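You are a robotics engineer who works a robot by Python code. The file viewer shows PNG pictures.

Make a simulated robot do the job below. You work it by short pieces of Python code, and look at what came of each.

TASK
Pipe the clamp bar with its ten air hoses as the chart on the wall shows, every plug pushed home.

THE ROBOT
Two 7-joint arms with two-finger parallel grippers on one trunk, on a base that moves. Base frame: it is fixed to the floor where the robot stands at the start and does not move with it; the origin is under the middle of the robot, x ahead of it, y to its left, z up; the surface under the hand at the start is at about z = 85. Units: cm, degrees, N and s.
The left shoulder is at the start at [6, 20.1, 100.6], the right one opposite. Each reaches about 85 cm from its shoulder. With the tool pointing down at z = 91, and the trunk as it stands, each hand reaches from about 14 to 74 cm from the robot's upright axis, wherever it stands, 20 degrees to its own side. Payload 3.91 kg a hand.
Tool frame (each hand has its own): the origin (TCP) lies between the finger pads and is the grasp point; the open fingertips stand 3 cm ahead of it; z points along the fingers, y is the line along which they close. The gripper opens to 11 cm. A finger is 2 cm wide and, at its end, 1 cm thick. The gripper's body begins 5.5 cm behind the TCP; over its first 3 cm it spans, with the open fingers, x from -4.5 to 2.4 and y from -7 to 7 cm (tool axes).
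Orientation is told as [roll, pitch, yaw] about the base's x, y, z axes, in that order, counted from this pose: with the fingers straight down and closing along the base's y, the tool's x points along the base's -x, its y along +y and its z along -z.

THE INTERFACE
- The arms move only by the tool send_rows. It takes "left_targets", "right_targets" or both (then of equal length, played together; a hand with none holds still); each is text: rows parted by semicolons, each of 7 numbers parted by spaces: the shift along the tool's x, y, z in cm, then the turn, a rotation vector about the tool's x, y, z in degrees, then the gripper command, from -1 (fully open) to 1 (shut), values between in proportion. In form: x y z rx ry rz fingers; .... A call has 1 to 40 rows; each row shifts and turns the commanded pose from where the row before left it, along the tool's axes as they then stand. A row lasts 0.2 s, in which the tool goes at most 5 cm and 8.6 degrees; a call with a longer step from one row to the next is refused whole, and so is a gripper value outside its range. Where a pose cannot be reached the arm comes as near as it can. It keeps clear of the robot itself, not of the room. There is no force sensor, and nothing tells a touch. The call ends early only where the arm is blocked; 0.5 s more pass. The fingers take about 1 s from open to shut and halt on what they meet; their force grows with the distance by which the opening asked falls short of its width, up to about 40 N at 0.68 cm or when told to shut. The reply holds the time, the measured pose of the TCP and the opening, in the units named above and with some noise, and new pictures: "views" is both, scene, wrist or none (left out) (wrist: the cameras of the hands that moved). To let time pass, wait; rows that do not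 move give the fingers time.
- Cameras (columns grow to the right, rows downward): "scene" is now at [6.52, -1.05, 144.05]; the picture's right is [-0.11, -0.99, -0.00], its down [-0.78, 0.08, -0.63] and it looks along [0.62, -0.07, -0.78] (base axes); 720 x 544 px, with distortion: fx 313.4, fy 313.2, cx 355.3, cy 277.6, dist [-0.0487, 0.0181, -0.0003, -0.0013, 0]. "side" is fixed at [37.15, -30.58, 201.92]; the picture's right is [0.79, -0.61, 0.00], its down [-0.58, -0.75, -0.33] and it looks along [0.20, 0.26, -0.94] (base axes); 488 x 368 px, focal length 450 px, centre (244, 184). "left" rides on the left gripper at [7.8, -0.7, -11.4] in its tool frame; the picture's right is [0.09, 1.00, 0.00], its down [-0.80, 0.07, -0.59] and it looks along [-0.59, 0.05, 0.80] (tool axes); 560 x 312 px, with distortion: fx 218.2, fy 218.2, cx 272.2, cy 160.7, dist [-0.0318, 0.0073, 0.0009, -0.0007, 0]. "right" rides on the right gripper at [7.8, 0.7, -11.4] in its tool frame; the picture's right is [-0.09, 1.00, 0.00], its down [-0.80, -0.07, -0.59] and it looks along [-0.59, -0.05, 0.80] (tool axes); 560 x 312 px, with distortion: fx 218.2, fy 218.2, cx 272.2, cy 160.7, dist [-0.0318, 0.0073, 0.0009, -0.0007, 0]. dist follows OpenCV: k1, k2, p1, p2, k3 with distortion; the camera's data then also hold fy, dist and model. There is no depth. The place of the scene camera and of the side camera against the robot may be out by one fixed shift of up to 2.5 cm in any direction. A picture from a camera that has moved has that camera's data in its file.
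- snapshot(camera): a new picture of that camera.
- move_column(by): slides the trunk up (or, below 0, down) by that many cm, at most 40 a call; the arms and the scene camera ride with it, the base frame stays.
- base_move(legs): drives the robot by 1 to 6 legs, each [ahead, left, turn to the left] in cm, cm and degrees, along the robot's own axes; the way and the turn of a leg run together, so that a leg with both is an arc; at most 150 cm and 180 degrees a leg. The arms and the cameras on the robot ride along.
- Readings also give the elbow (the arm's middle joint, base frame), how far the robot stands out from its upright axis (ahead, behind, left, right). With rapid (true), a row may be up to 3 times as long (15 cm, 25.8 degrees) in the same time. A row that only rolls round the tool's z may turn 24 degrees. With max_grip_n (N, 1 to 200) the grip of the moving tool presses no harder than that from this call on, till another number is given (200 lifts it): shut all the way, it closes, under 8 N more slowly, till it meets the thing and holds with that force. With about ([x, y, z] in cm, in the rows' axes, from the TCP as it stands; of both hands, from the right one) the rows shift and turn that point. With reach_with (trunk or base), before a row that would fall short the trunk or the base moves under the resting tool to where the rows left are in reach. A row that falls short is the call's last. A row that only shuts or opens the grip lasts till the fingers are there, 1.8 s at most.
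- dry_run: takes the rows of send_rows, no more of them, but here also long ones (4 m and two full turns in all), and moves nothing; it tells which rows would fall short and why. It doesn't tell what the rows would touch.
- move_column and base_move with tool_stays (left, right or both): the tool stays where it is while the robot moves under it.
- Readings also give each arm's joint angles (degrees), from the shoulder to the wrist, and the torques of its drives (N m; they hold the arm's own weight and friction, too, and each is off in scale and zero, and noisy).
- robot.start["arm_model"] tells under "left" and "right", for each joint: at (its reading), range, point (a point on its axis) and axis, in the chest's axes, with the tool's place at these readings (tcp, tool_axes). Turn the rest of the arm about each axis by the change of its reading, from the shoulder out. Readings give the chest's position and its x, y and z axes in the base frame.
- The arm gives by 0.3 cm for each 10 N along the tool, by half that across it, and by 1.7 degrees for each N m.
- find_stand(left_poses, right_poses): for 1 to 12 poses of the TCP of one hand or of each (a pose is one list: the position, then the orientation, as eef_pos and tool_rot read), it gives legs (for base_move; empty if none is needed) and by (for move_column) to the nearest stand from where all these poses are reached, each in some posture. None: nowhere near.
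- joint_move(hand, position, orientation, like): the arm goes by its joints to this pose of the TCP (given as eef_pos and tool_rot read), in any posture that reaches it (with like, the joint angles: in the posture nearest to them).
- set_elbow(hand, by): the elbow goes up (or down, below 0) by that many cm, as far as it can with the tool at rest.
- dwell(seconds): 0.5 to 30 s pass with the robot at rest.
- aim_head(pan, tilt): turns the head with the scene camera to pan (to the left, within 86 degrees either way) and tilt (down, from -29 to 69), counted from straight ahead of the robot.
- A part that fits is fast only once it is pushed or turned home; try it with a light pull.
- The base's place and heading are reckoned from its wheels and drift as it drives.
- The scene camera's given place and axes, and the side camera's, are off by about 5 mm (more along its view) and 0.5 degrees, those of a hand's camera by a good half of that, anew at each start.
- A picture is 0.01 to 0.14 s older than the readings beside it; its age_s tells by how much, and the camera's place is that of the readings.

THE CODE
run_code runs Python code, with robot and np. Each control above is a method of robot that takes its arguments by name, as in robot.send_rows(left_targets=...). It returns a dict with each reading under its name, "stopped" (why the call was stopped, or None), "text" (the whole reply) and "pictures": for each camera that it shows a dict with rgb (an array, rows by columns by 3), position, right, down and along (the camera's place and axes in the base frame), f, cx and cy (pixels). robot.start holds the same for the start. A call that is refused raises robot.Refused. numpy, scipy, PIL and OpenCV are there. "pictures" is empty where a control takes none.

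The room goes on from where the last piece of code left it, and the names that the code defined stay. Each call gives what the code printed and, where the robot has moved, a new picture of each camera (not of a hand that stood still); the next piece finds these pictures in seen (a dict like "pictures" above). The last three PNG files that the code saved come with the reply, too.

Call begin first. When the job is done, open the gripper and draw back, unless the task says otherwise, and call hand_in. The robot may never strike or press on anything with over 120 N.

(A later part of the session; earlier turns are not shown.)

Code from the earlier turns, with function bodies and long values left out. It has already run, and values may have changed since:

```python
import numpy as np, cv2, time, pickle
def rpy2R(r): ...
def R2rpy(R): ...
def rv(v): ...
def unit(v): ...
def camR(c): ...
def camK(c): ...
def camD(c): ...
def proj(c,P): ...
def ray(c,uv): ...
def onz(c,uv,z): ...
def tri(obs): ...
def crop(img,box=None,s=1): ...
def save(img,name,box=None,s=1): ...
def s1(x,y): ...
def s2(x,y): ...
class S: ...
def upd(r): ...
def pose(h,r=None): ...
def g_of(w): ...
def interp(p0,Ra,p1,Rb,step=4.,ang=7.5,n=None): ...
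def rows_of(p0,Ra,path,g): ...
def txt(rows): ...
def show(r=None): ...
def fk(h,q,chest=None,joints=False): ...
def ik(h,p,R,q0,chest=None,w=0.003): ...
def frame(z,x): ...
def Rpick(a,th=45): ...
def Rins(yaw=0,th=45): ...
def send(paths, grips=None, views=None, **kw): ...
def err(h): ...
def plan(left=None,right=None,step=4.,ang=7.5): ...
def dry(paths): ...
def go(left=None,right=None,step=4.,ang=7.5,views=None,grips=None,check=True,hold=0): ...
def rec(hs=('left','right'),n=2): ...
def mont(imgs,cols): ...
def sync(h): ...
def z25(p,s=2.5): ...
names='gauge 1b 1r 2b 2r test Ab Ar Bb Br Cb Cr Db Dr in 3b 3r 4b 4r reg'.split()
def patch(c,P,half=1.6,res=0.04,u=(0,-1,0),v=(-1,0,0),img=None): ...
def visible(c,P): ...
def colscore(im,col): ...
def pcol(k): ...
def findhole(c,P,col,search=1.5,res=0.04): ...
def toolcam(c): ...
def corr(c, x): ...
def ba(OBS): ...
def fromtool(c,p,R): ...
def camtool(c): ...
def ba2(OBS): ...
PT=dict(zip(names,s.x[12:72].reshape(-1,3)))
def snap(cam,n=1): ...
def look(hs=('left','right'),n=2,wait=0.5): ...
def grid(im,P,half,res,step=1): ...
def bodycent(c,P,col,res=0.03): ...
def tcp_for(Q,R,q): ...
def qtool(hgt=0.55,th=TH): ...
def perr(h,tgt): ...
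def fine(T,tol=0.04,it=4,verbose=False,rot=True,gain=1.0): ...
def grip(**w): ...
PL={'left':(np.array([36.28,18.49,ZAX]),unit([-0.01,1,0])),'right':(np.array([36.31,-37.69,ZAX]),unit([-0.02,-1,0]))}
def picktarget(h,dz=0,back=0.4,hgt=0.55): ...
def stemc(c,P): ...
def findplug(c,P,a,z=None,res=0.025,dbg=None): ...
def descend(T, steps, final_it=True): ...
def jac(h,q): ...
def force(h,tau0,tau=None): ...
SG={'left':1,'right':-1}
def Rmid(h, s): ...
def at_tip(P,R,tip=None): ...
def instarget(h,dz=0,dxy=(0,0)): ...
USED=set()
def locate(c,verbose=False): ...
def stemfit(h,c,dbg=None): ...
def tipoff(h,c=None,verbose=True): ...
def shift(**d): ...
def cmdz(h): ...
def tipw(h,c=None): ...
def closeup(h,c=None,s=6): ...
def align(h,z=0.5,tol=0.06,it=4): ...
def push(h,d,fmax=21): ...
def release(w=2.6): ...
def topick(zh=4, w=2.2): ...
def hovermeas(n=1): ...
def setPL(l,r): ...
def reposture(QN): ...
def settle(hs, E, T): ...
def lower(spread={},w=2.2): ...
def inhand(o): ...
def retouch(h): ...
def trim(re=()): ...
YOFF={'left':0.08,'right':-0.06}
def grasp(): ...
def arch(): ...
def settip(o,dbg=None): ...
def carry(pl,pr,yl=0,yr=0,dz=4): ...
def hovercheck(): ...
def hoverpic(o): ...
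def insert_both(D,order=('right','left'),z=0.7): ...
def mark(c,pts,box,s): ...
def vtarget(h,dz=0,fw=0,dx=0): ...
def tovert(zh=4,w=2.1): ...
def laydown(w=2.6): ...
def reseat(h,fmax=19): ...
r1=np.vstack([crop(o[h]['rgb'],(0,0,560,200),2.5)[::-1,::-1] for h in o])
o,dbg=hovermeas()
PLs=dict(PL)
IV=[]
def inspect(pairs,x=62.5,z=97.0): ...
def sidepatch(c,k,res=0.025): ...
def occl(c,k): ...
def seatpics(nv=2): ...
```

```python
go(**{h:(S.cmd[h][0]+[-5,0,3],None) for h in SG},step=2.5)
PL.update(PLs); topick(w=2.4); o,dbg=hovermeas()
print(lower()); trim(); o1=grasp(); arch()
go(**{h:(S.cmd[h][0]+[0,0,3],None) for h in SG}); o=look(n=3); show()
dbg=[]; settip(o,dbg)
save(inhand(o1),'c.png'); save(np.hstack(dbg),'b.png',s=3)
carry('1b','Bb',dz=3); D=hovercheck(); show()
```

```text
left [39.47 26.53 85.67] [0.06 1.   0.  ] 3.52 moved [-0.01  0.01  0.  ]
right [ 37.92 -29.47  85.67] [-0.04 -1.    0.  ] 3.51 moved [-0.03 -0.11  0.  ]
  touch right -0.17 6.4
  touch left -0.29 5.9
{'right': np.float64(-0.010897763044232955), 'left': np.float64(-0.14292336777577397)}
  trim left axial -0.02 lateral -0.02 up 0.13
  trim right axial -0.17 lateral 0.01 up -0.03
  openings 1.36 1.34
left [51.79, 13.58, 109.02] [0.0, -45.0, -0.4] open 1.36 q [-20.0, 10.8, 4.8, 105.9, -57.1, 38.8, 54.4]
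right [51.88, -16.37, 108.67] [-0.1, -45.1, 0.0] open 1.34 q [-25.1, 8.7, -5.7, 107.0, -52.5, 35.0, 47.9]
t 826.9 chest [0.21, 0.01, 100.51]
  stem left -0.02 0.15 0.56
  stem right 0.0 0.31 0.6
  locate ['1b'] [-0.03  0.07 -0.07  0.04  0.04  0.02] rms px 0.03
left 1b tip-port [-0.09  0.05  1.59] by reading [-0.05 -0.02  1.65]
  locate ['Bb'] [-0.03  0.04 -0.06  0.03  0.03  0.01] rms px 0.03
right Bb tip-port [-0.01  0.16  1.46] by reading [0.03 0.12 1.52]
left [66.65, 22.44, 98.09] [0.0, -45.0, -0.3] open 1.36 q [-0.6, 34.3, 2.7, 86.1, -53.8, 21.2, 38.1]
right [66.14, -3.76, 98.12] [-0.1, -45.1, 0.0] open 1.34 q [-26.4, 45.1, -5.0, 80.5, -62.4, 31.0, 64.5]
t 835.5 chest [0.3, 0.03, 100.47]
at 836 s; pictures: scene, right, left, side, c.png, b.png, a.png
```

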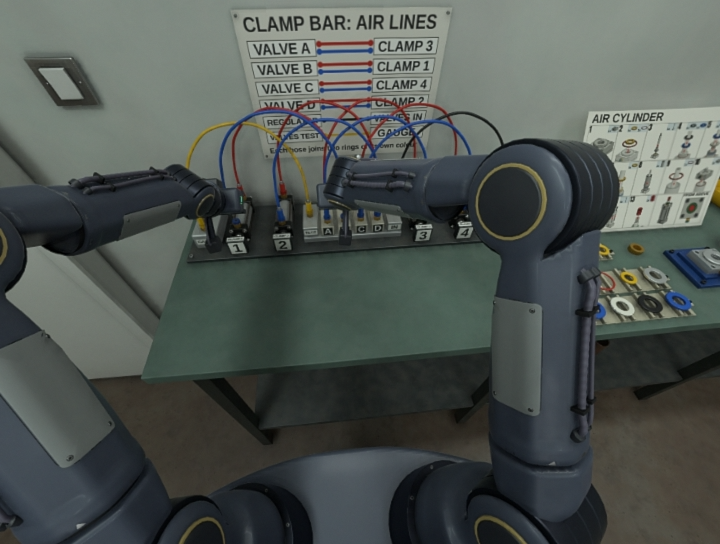

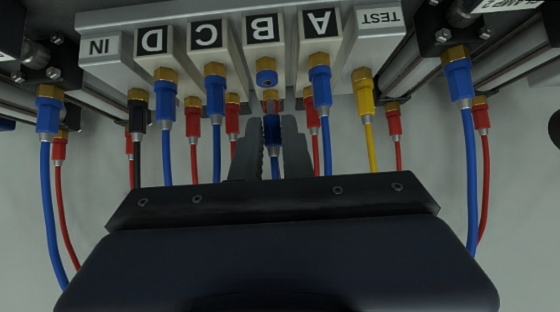

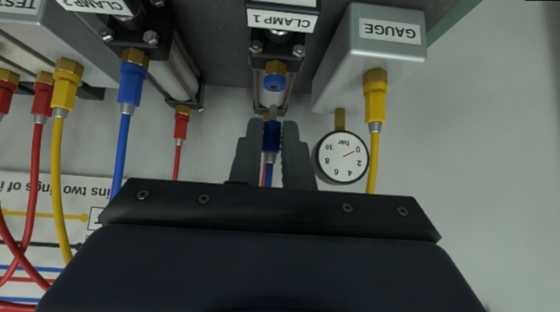

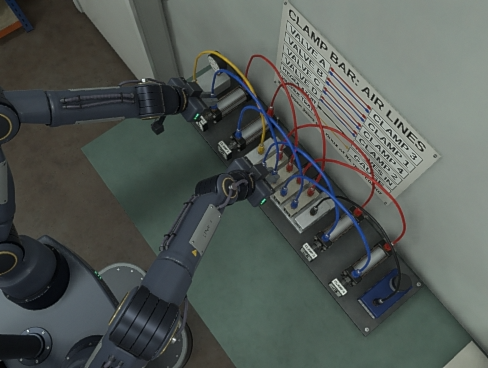

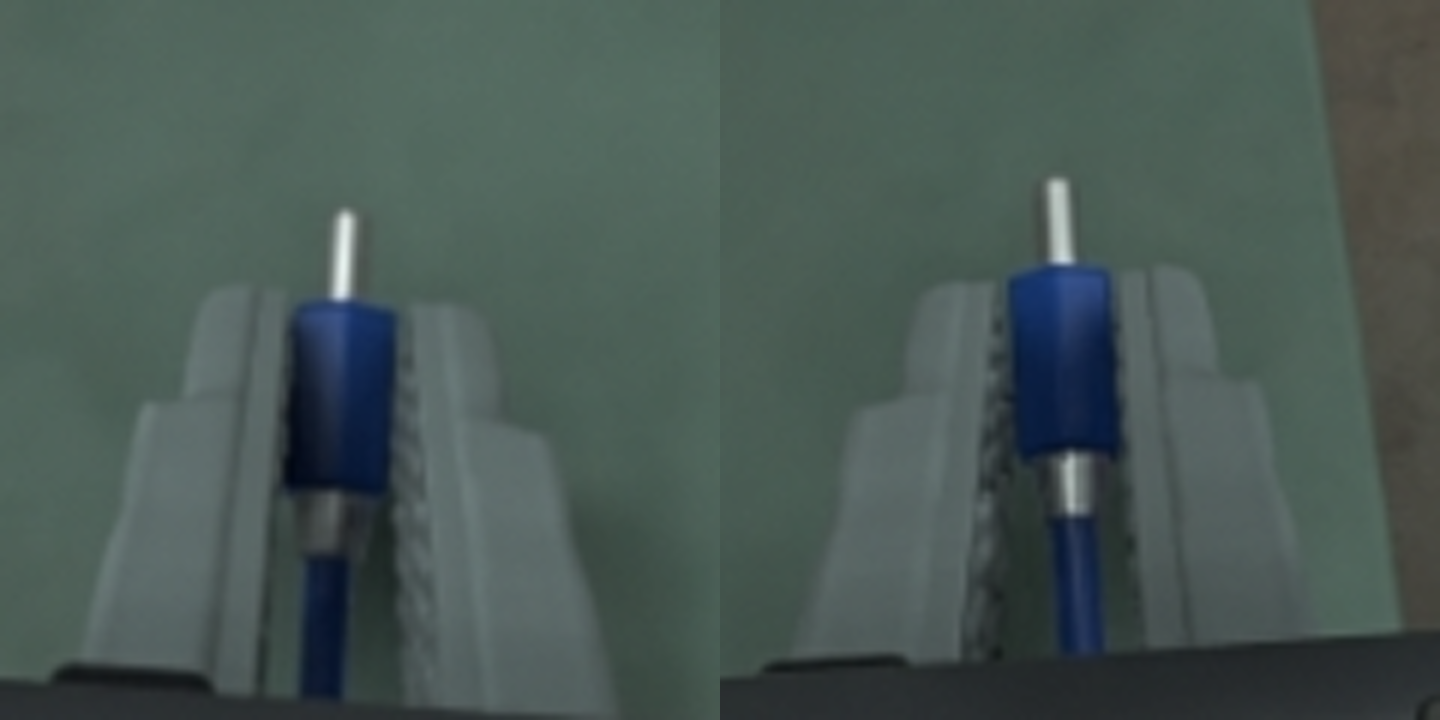

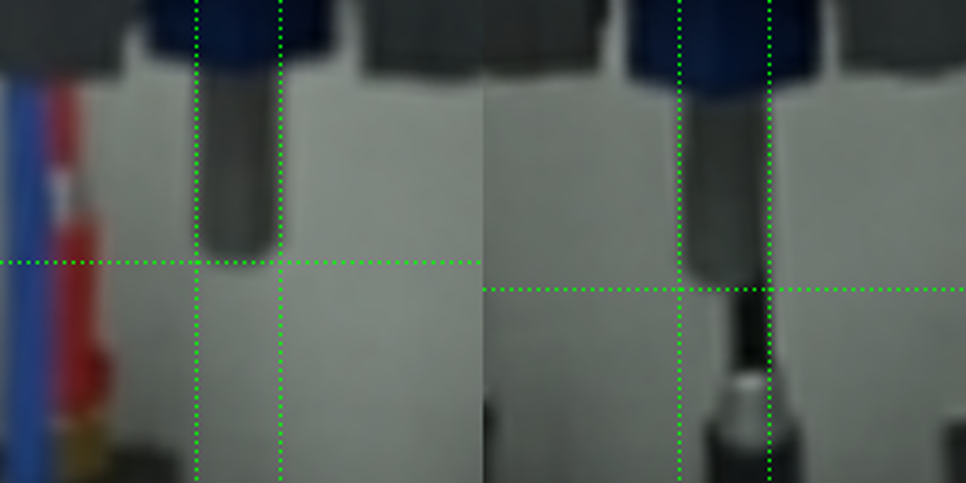

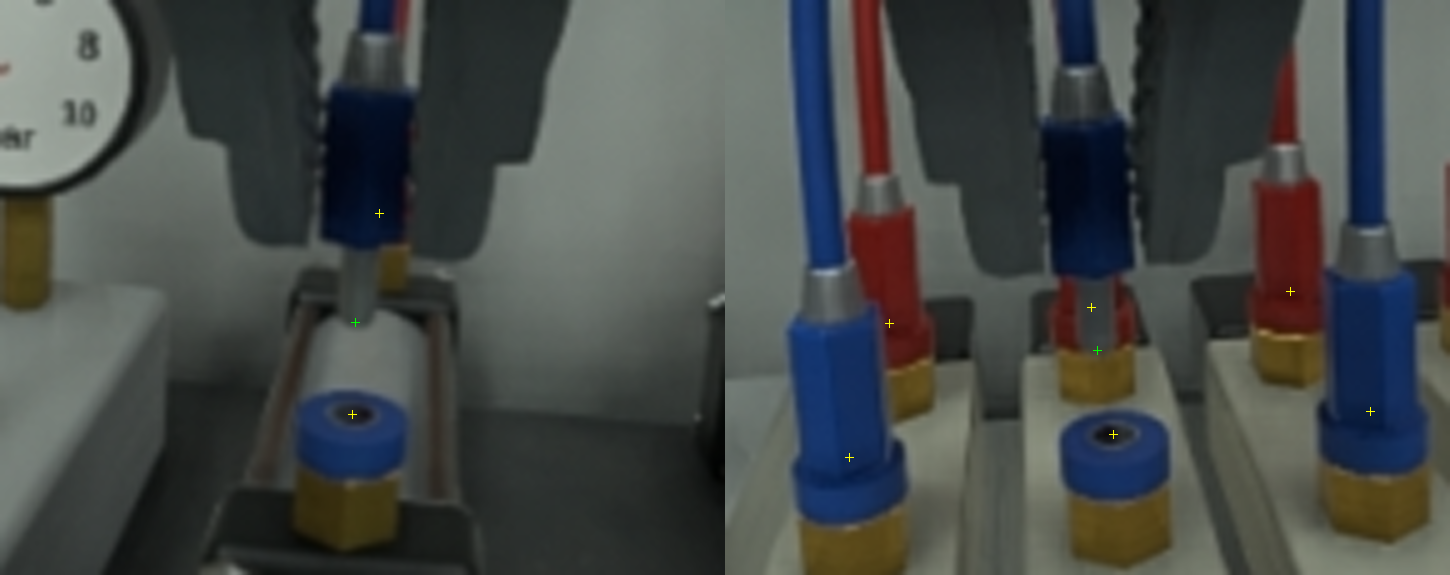

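```python
src=open('lib8.py').read().replace('F[2]<-6.5','F[2]<-4').replace('F[2]<-6 and','F[2]<-3.5 and').replace('shift(**{h:[0,0,0.2]})','shift(**{h:[0,0,0.12]})').replace("e[:2]*=0.75","e[:2]*=[0.45,0.75]").replace("-d[0]*.7","-d[0]*.45")
exec(src)
D['left'][0]*=0.6; D['right'][0]*=0.6
res=insert_both(D)
if all(res.values()) and len(res)==2:
    ims=reseat('right',17)+reseat('left',17); save(mont(ims,6),'b.png')
```

```text
align right [ 0.03 -0.08  0.68] ['Bb']
  align right [ 0.01 -0.01  0.71] ['Bb']
  z  [ 0.06 -0.17 -0.33 -0.63 -0.66 -0.87 -0.86 -1.31 -1.35 -1.43 -1.43]
  Fz [ 0.  3.  4.  4.  6. 10. 11. 10. 13. 17. 21.]
  Fx [-1. -2. -1. -3. -3. -4. -2. -6. -6. -6. -4.]
  Fy [-0. -2. -2. -1. -3. -3. -1. -2. -3. -3. -4.]
  pushed z -1.43; pull -6.2 N z -1.29 ok=True
  align left [0.01 0.02 0.66] ['1b']
  z  [-0.09 -0.11 -0.63 -0.71 -0.81 -0.98 -0.97 -1.36 -1.36 -1.37 -1.37]
  Fz [ 1.  7.  3.  4.  7. 11. 14. 10. 15. 19. 25.]
  Fx [ 2. -2. -6. -2. -5. -7. -7. -6. -8. -5. -8.]
  Fy [-1.  0.  0. -0.  0.  0.  0. -0.  0.  1.  1.]
  pushed z -1.37; pull -6.4 N z -1.44 ok=True
{'right': np.True_, 'left': np.True_}
right [(np.float64(-1.28), 5), (np.float64(-1.29), 11), (np.float64(-1.29), 14), (np.float64(-1.3), 19)] [0.23 0.7  3.33]
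left [(np.float64(-1.45), 4), (np.float64(-1.45), 10), (np.float64(-1.46), 13), (np.float64(-1.45), 17)] [-1.68 -0.5   2.13]
at 864 s; pictures: scene, right, left, side, a.png, b.png
```

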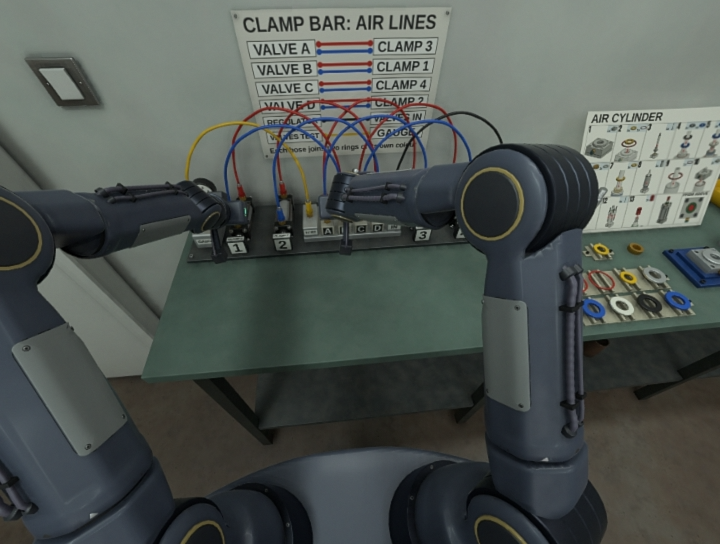

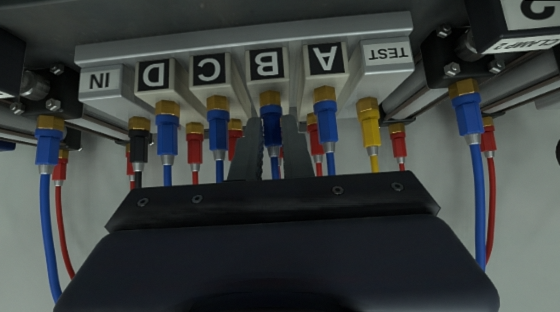

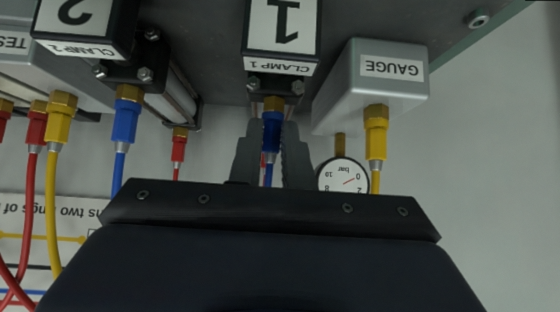

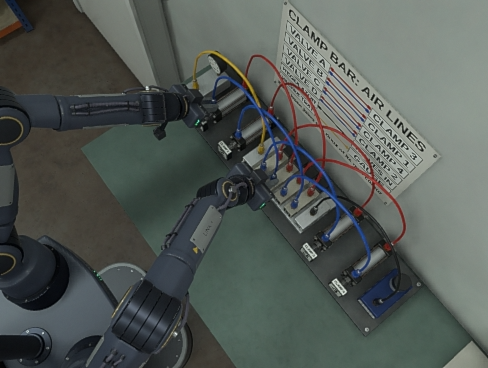

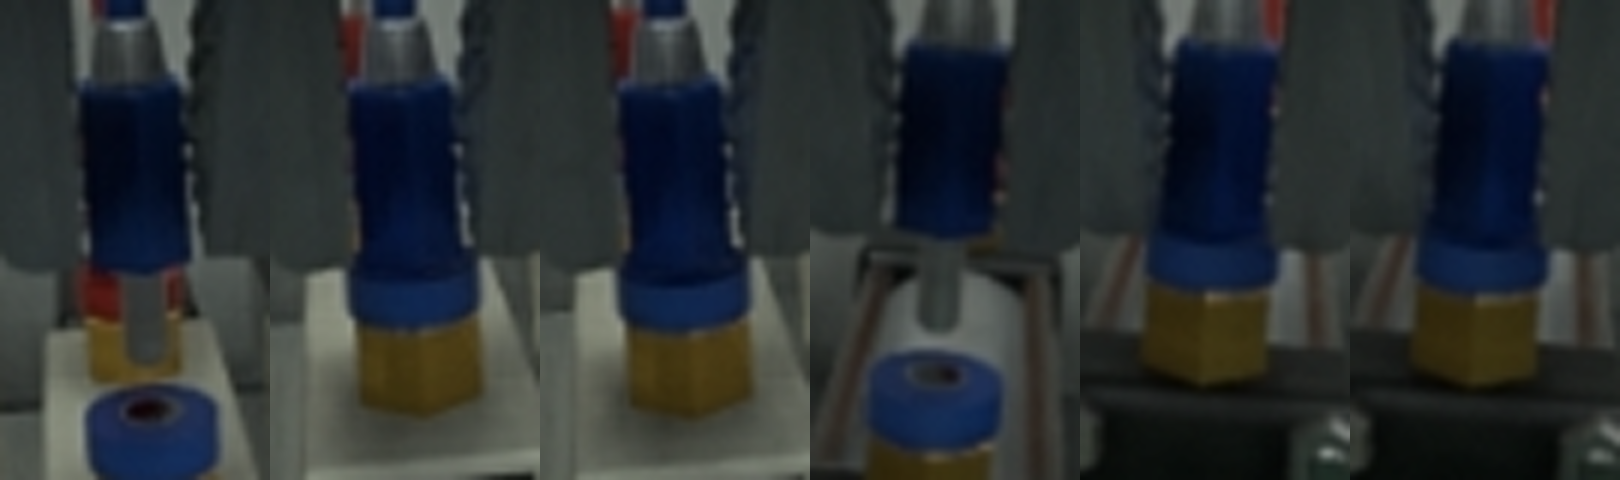

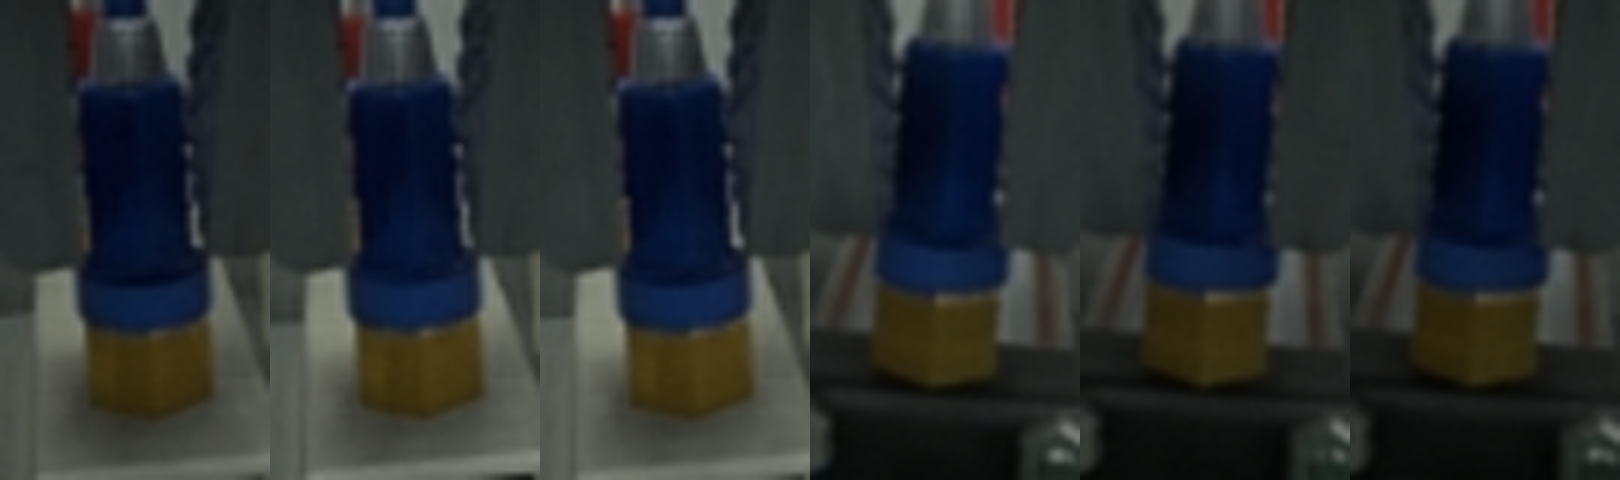

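```python
release(2.3)
go(**{h:(S.cmd[h][0]+[-1,0,0],None) for h in SG},grips={'left':-1.,'right':-1.},hold=4)
IV=[]
inspect([(27,-2),(26,-6),(22,-10),(18,-14),(14,-17),(7,-20),(2,-26),(17,-29),(26,-39)],x=62,z=96.5)
seatpics()
def seat(c,k):
    im=sidepatch(c,k).astype(np.float32); m=im[:,55-8:55+9].mean(1); col=pcol(k)
    z=lambda i:(120-i)*0.025+0.9
    def edge(s,z0,z1,sgn):
        g=sgn*np.gradient(s); i0,i1=int(120-(z1-0.9)/.025),int(120-(z0-0.9)/.025); i=i0+g[i0:i1].argmax()
        kk=np.arange(i-6,i+7); v=np.clip(g[kk]-0.4*g[i],0,None); return z((kk*v).sum()/v.sum())
    sc=colscore(m,col) if col!='k' else -m.mean(1)
    top=edge(sc,2.1,3.1,1)
    s={'r':m[:,1]-m[:,2],'b':m[:,0]-m[:,2],'k':m[:,0]-m[:,2],'y':None}[col]
    bot=edge(s,-1.0,-0.3,1) if s is not None else edge(m[:,0]-m[:,2],-1.0,-0.3,-1)
    return top-bot
for k in names:
    cs=sorted([c for c in IV if not occl(c,k)],key=lambda c:np.linalg.norm(c['position']-PT[k]))[:4]
    print(k,np.array([seat(c,k) for c in cs]))
```

```text
gauge [3.19 3.15 3.18 3.19]
1b [3.12 3.16 3.12 3.16]
1r [3.06 2.99 3.01 2.99]
2b [3.13 3.11 3.12 3.11]
2r [3.05 3.01 2.99 3.  ]
test [3.25 3.21 3.27 3.31]
Ab [3.14 3.15 3.08 3.12]
Ar [3.01 3.01 3.04]
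Bb [3.15 3.15 3.1  3.1 ]
Br []
Cb [3.15 3.14 3.13 3.08]
Cr [3.11 3.06]
Db [3.21 3.22 3.22 3.17]
Dr [3.06]
in [3.11 3.11 3.07 3.08]
3b [3.11 3.05 3.07 3.06]
3r [2.98 3.03 3.02 3.01]
4b [3.14 3.1  3.07 3.07]
4r [3.08 2.99 3.01 3.  ]
reg [3.16 3.07 3.73 3.11]
at 885 s; pictures: scene, right, left, side, a.png, b.png
```

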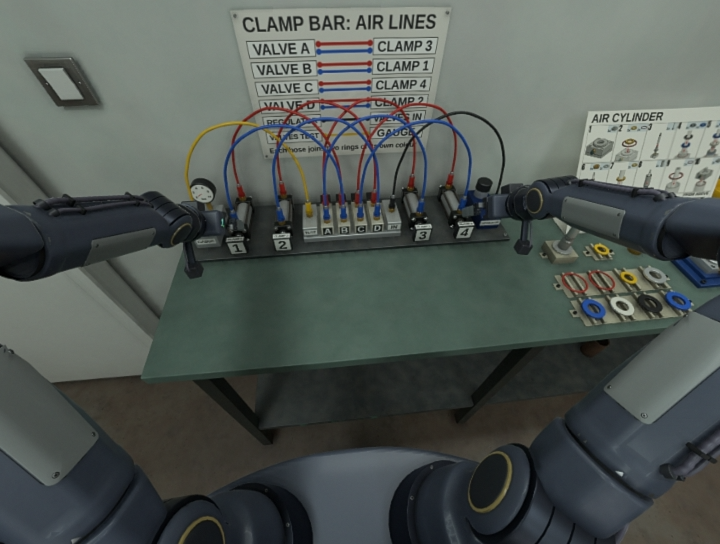

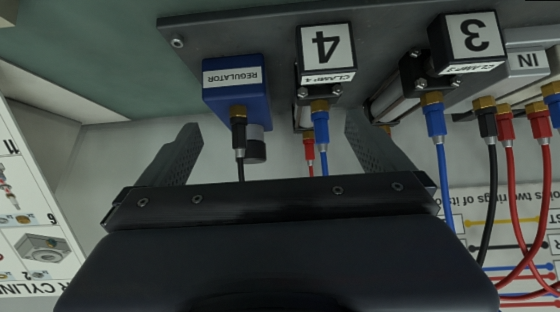

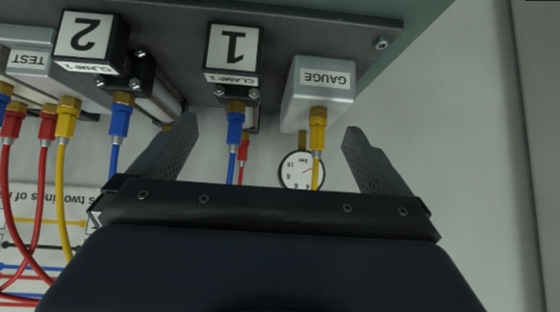

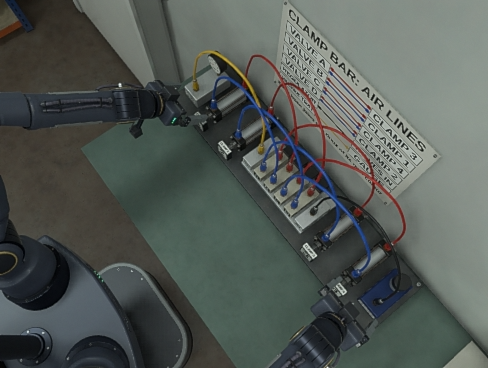

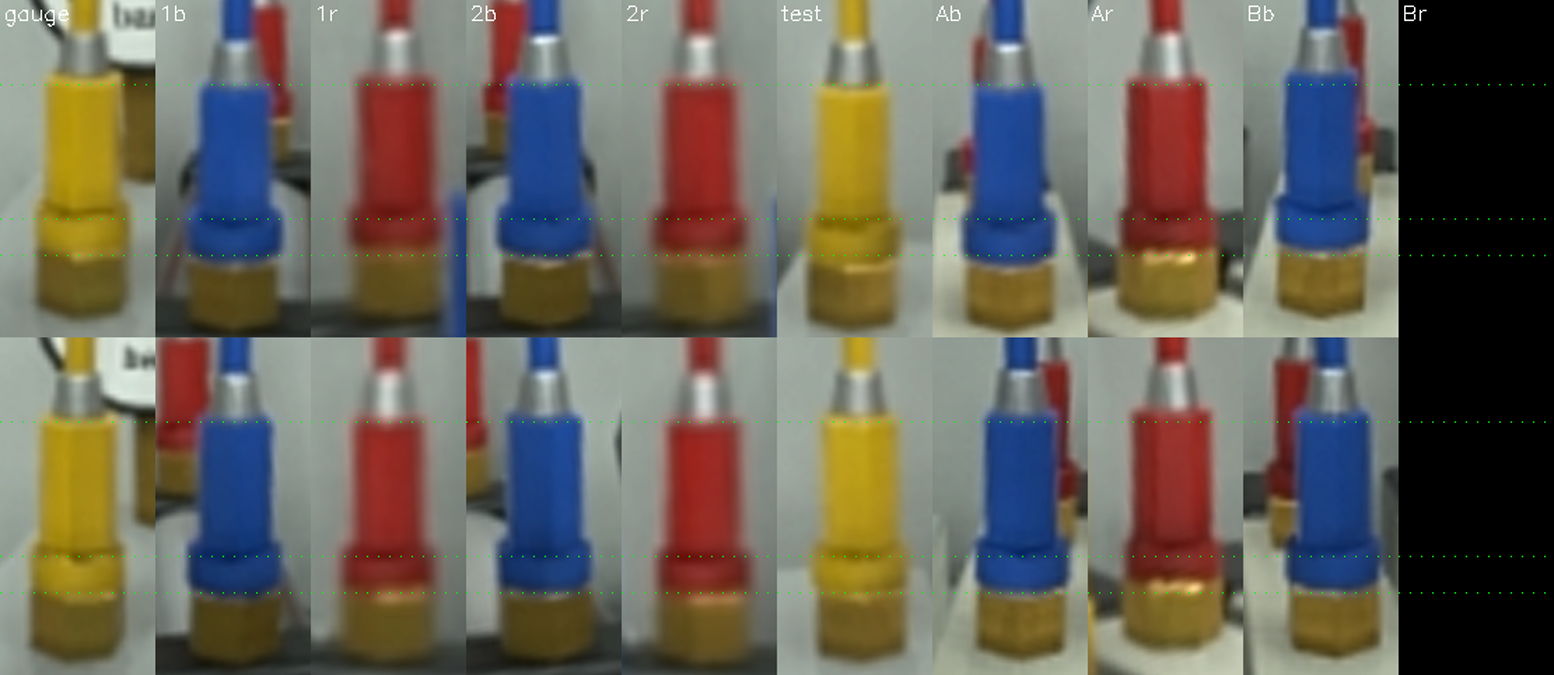

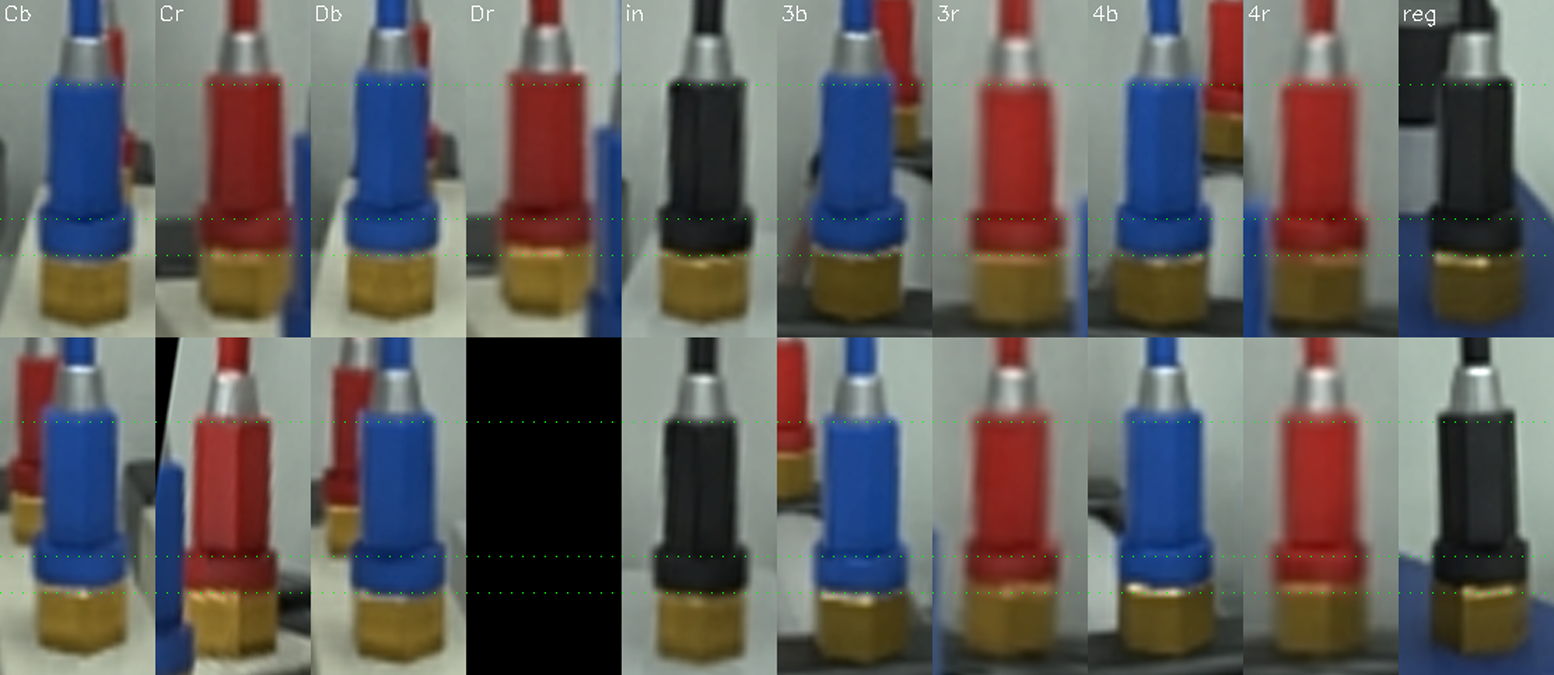

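```python
IV1=list(IV); IV=[]
grip(left=0.2,right=0.2)
inspect([(10.6,-22.7),(6.4,-18.6),(2.2,-22.4),(10.0,-14.4),(14,-10.2)],x=62,z=96.5)
def occl(c,k):
    P=PT[k]; o=c['position']; d=(P-o)[:2]; L=np.linalg.norm(d); d=d/L
    for j in names:
        if j==k: continue
        v=(PT[j]-o)[:2]; t=v@d
        if 0<t<L and abs(d[0]*v[1]-d[1]*v[0])<1.35: return True
    for hh in(-1.5,1,3.3):
        uv=proj(c,P+[0,0,hh]); 
        if not visible(c,P+[0,0,hh]): return True
        if uv[1]>105 and 232<uv[0]<312: return True
    return False
def seat2(c,k):
    # top of the ferrule over the lower edge of the ring
    im=sidepatch(c,k).astype(np.float32); col=pcol(k)
    s=colscore(im,col) if col!='k' else -im.mean(2)
    w=np.clip(s[70:140].mean(0)-np.percentile(s[70:140].mean(0),80)*0.7,0,None) if col!='k' else np.ones(111); w[:25]=0; w[-25:]=0
    j=int(round((w*np.arange(111)).sum()/w.sum())); m=im[:,j-6:j+7].mean(1)
    def edge(s,z0,z1,sgn):
        g=sgn*np.gradient(s); i0,i1=int(120-(z1-0.9)/.025),int(120-(z0-0.9)/.025); i=i0+g[i0:i1].argmax()
        kk=np.arange(max(i-6,0),i+7); v=np.clip(g[kk]-0.4*g[i],0,None); return (120-(kk*v).sum()/v.sum())*0.025+0.9
    sc=colscore(m,col) if col!='k' else -m.mean(1)
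    s={'r':m[:,1]-m[:,2],'b':m[:,0]-m[:,2],'k':m[:,0]-m[:,2],'y':m[:,2]}[col]
    bot=edge(s,-1.0,-0.3,1)
    return edge(sc,2.1,3.0,1)-bot,edge(sc,3.0,3.7,-1)-bot
for k in ['Ar','Br','Cr','Dr','Ab','Bb','Cb','Db','test','gauge']:
    cs=sorted([c for c in IV if not occl(c,k)],key=lambda c:np.linalg.norm(c['position']-PT[k]))[:5]
    print(k,np.array([seat2(c,k) for c in cs]).T.round(2).tolist())
ims=[]
for k in ['Ar','Br','Cr','Dr','Db','Cb','test','gauge']:
    cs=sorted([c for c in IV if not occl(c,k)],key=lambda c:np.linalg.norm(c['position']-PT[k]))[:2]
    v=[np.clip(sidepatch(c,k)*1.35,0,255).astype(np.uint8) for c in cs]
    while len(v)<2: v.append(np.zeros((241,111,3),np.uint8))
    im=np.vstack(v); cv2.putText(im,k,(2,14),0,0.5,(255,255,255)); ims.append(im)
save(np.hstack(ims),'a.png',s=1.8)
```

```text
Ar [[3.04, 3.04, 3.09, 3.05], [3.91, 3.91, 3.93, 3.87]]
Br [[3.12, 3.1], [3.97, 3.93]]
Cr [[3.06, 3.09], [3.91, 3.92]]
Dr [[3.09, 3.1], [3.91, 3.93]]
Ab [[3.14, 3.11, 3.08, 3.13, 3.09], [3.99, 3.95, 3.91, 3.98, 3.94]]
Bb [[3.14, 3.16, 3.11, 3.09, 3.12], [4.02, 4.0, 3.94, 3.92, 3.98]]
Cb [[3.1, 3.11, 3.12, 3.1, 3.09], [3.94, 3.96, 3.95, 3.95, 3.94]]
Db [[3.21, 3.19, 3.21, 3.17, 3.18], [4.06, 4.03, 4.04, 4.0, 4.02]]
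test [[3.13, 3.14, 3.11, 3.15, 3.11], [3.99, 4.0, 3.95, 3.99, 3.97]]
gauge [[3.06, 3.04, 3.08, 3.06, 3.09], [3.92, 3.87, 3.9, 3.9, 3.91]]
at 896 s; pictures: scene, right, left, side, a.png
```

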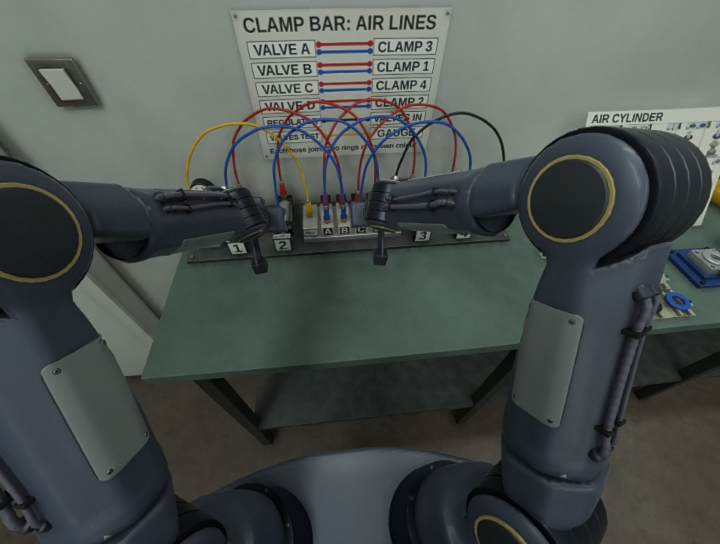

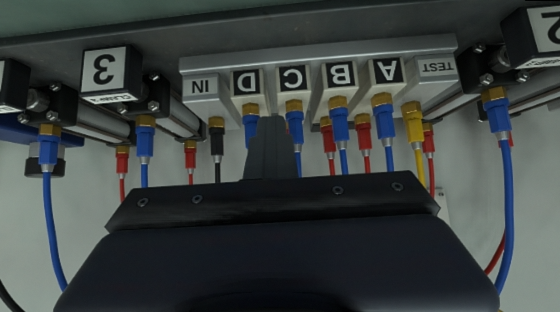

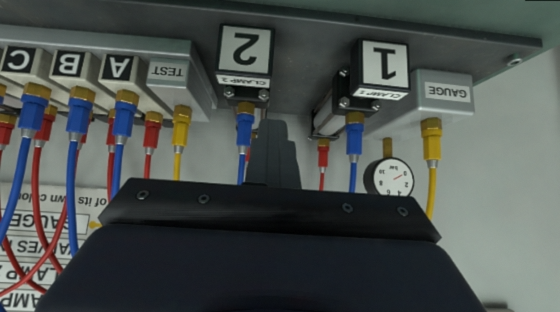

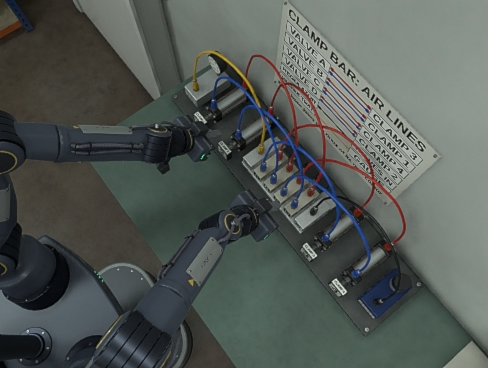

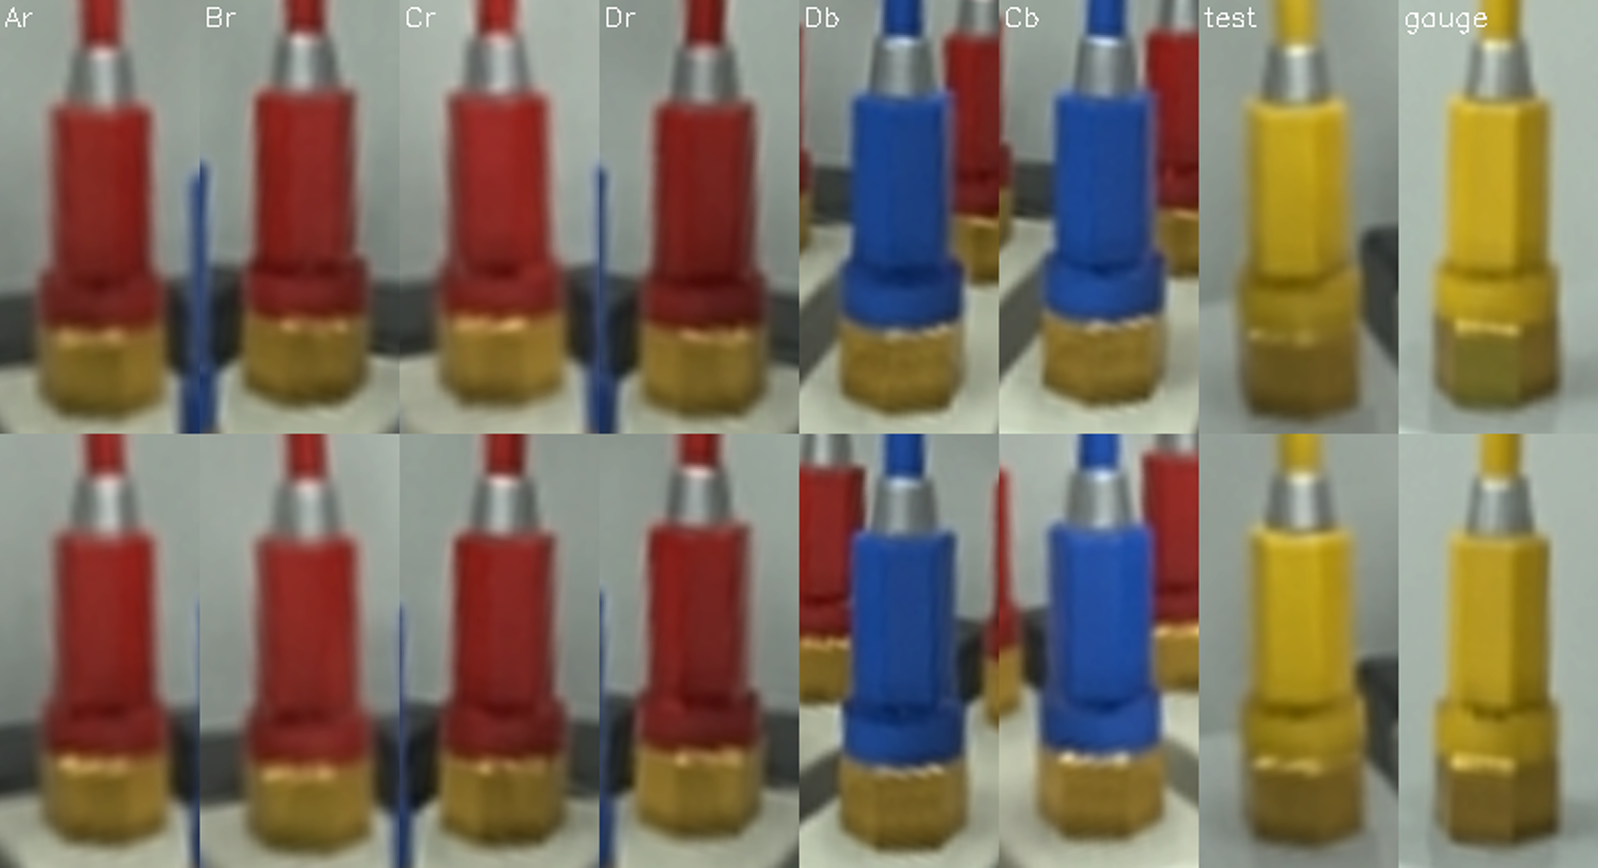

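```python
def regrip_target(k,th=45,yaw=0,reach=0.7):
    R=Rins(yaw,th); f=rv([0,0,yaw])@np.array([1.,0,0])
    c1=R@[-1,0,3.]; c2=R@[1,0,3.]
    p=PT[k]+f*reach-f*(c1@f); p[2]=PT[k][2]+0.2-c2[2]
    return p,R
def approach(h,k,th=45,yaw=0,reach=0.7,back=5):
    p,R=regrip_target(k,th,yaw,reach); f=rv([0,0,yaw])@np.array([1.,0,0])
    go(**{h:(p-f*back+[0,0,1.5],R)},step=2,grips={h:g_of(2.3)},hold=3)
    E=[err(h)]
    for b,dz in((back-1,1),(2.5,0.6),(1.2,0.3),(0,0)):
        e=np.mean(E[-4:],0); go(**{h:(p-f*b+[0,0,dz]-e[:3],rv(-e[3:])@R)},step=0.7,check=False,hold=1); E.append(err(h))
    return p,R
def latcheck(h,k):
    c=look((h,),3)[h]; p,R=c['tool']; col=pcol(k)
    P=PT[k]+[0,0,1.2]; q=R.T@(P-p); q[1]=YOFF[h]
    im=patch(c,p+R@q,1.2,0.02,R[:,1],(0,0,-1)); s=colscore(im,col)[40:80].mean(0)
    w=np.clip((s-0.4*s.max())/(0.2*s.max()),0,1); y=((w*np.arange(121)).sum()/w.sum()-60)*0.02
    return y,c
go(left=([58,20,99],None),step=2.5)
approach('right','Db'); y,c=latcheck('right','Db'); print(y,err('right'))
save(crop(c['rgb'],(200,60,345,180),6)[::-1,::-1],'a.png')
```

```text
-0.03174791396559314 [ 0.09  0.01 -0.33  0.03  0.07 -0.02]
at 902 s; pictures: scene, right, left, side, a.png
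```

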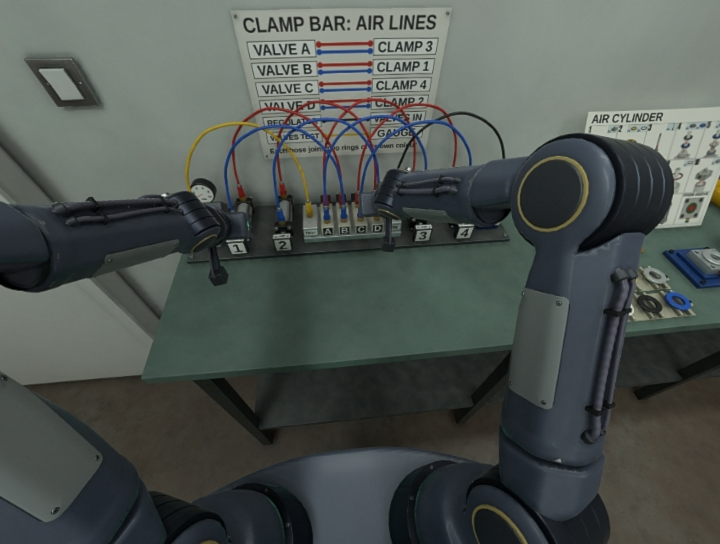

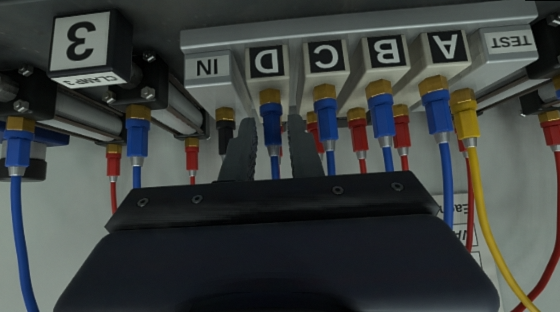

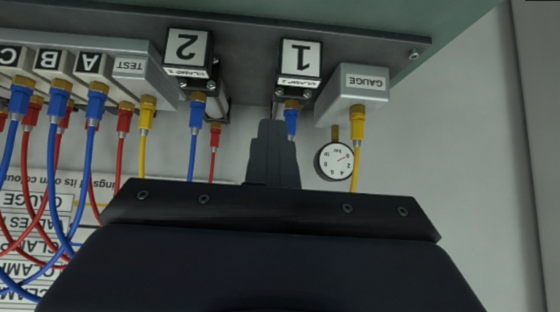

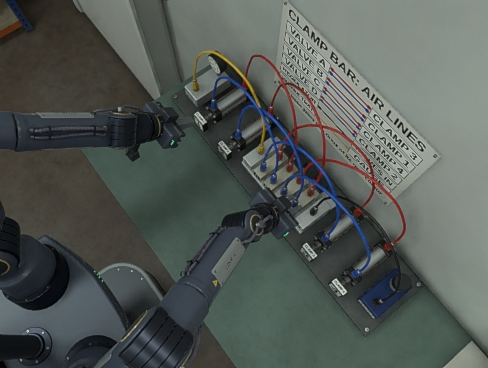

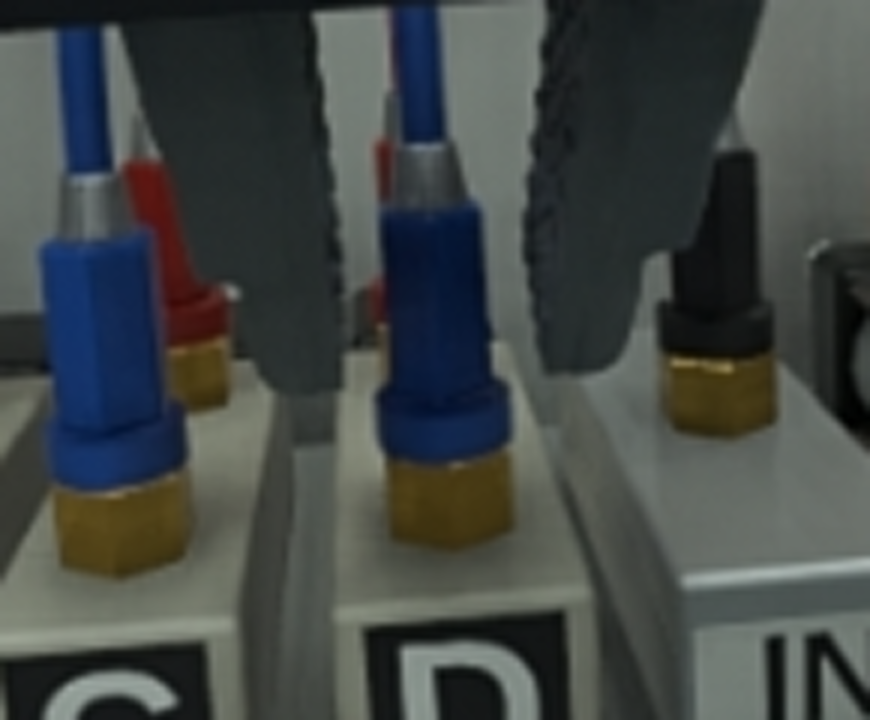

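```python
def repush(h,k,fmax=21):
    c=look((h,),4)[h]; m0=seat2(c,k); ims=[closeup(h,c)]
    t0=np.array(S.last[h+'_joint torques']); grip(**{h:0}); print('opening',S.last[h+'_opening'],force(h,t0))
    assert 1.2<S.last[h+'_opening']<1.55
    z0=S.cmd[h][0][2]; log=[]
    for i in range(10):
        shift(**{h:[0,0,-0.25]}); F=force(h,t0); log.append(F.round().tolist())
        if F[2]>fmax: break
    ims.append(closeup(h)); print(log)
    shift(**{h:[0,0,z0-0.25-S.cmd[h][0][2]]}); print(force(h,t0))
    grip(**{h:2.3}); shift(**{h:[0,0,0.25]})
    c=look((h,),4)[h]; ims.append(closeup(h,c)); print(k,'before',np.round(m0,2),'after',np.round(seat2(c,k),2))
    return ims
def backoff(h,yaw=0,d=5):
    f=rv([0,0,yaw])@np.array([1.,0,0])
    go(**{h:(S.cmd[h][0]-f*2.5+[0,0,0.8],None)},step=1,check=False); go(**{h:(S.cmd[h][0]-f*(d-2.5)+[0,0,1.2],None)},step=2,check=False)
ims=repush('right','Db'); backoff('right'); save(mont(ims,3),'a.png',s=1.5)
```

```text
opening 1.35 [-0.41  0.23  0.68]
[[-1.0, -1.0, 6.0], [-2.0, -2.0, 9.0], [-2.0, -1.0, 14.0], [-5.0, -1.0, 19.0], [-4.0, -0.0, 21.0], [-3.0, -3.0, 24.0]]
[-1.52 -0.79  3.87]
Db before [3.25 4.08] after [3.15 3.99]
at 912 s; pictures: scene, right, side, a.png
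```

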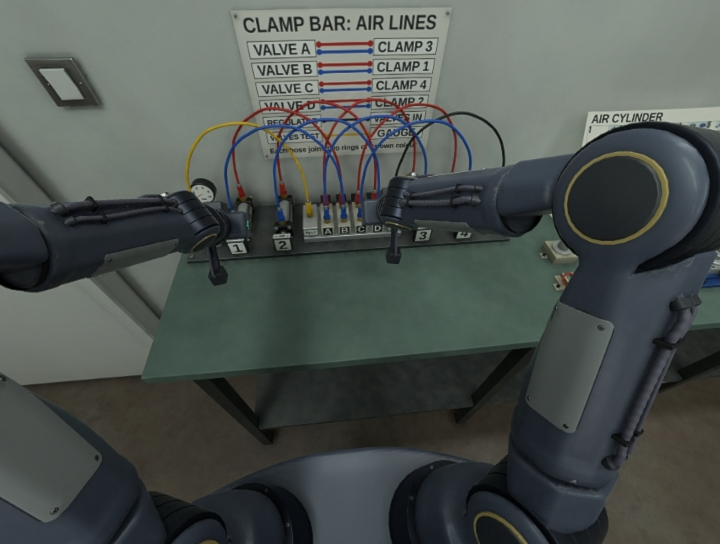

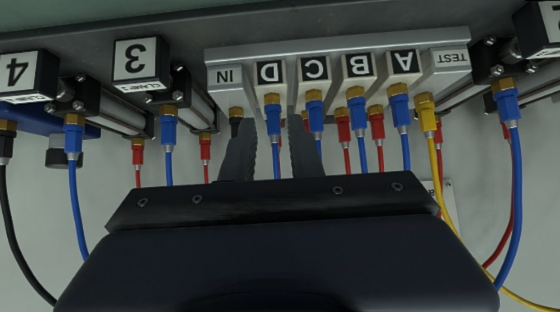

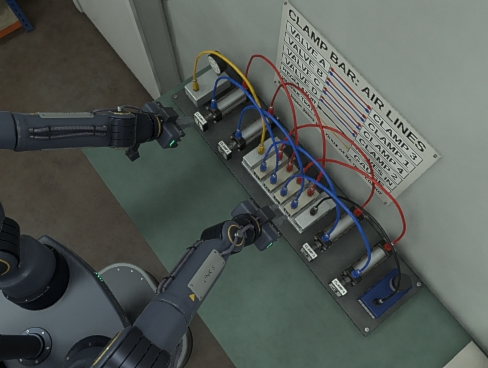

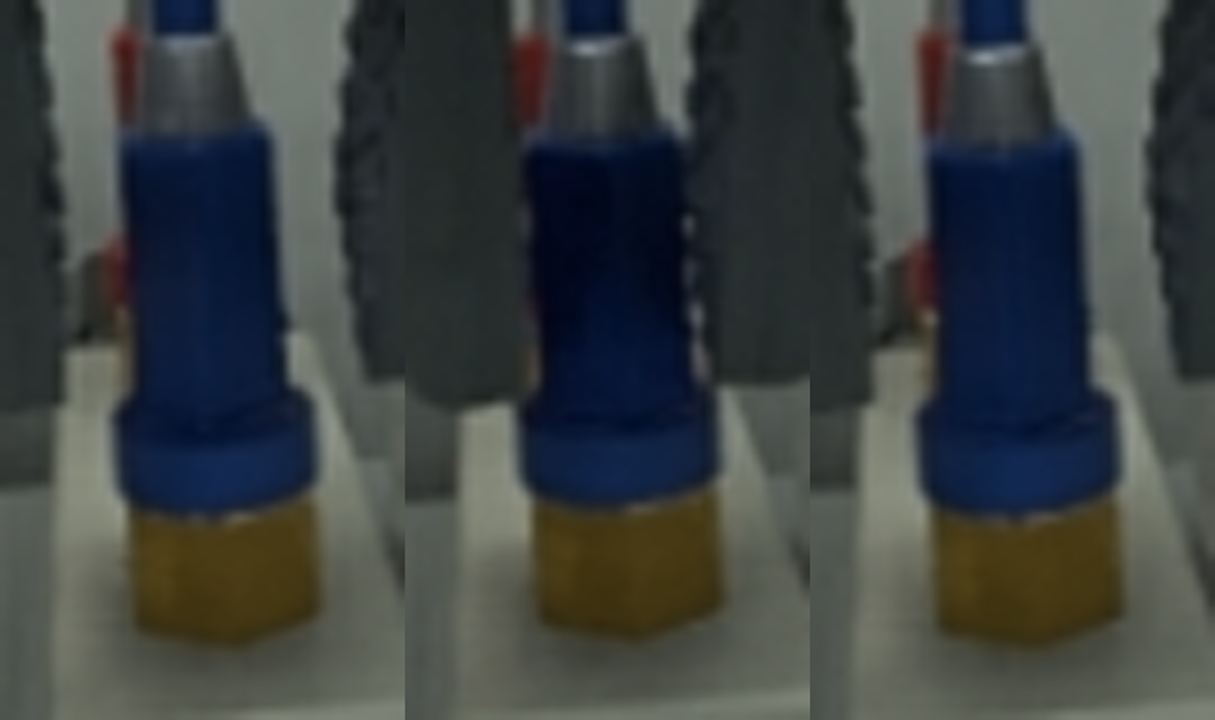

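```python
go(right=([57,-28,100],None),left=([58,4.6,98],Rins(0,54)),step=2.5)
approach('left','test',th=54,back=7); y,c=latcheck('left','test'); print(y,err('left'))
save(crop(c['rgb'],(200,60,345,180),6)[::-1,::-1],'a.png')
```

```text
-0.0820661713489065 [ 0.1  -0.2  -0.26  0.27 -0.   -0.21]
at 920 s; pictures: scene, right, left, side, a.png
```

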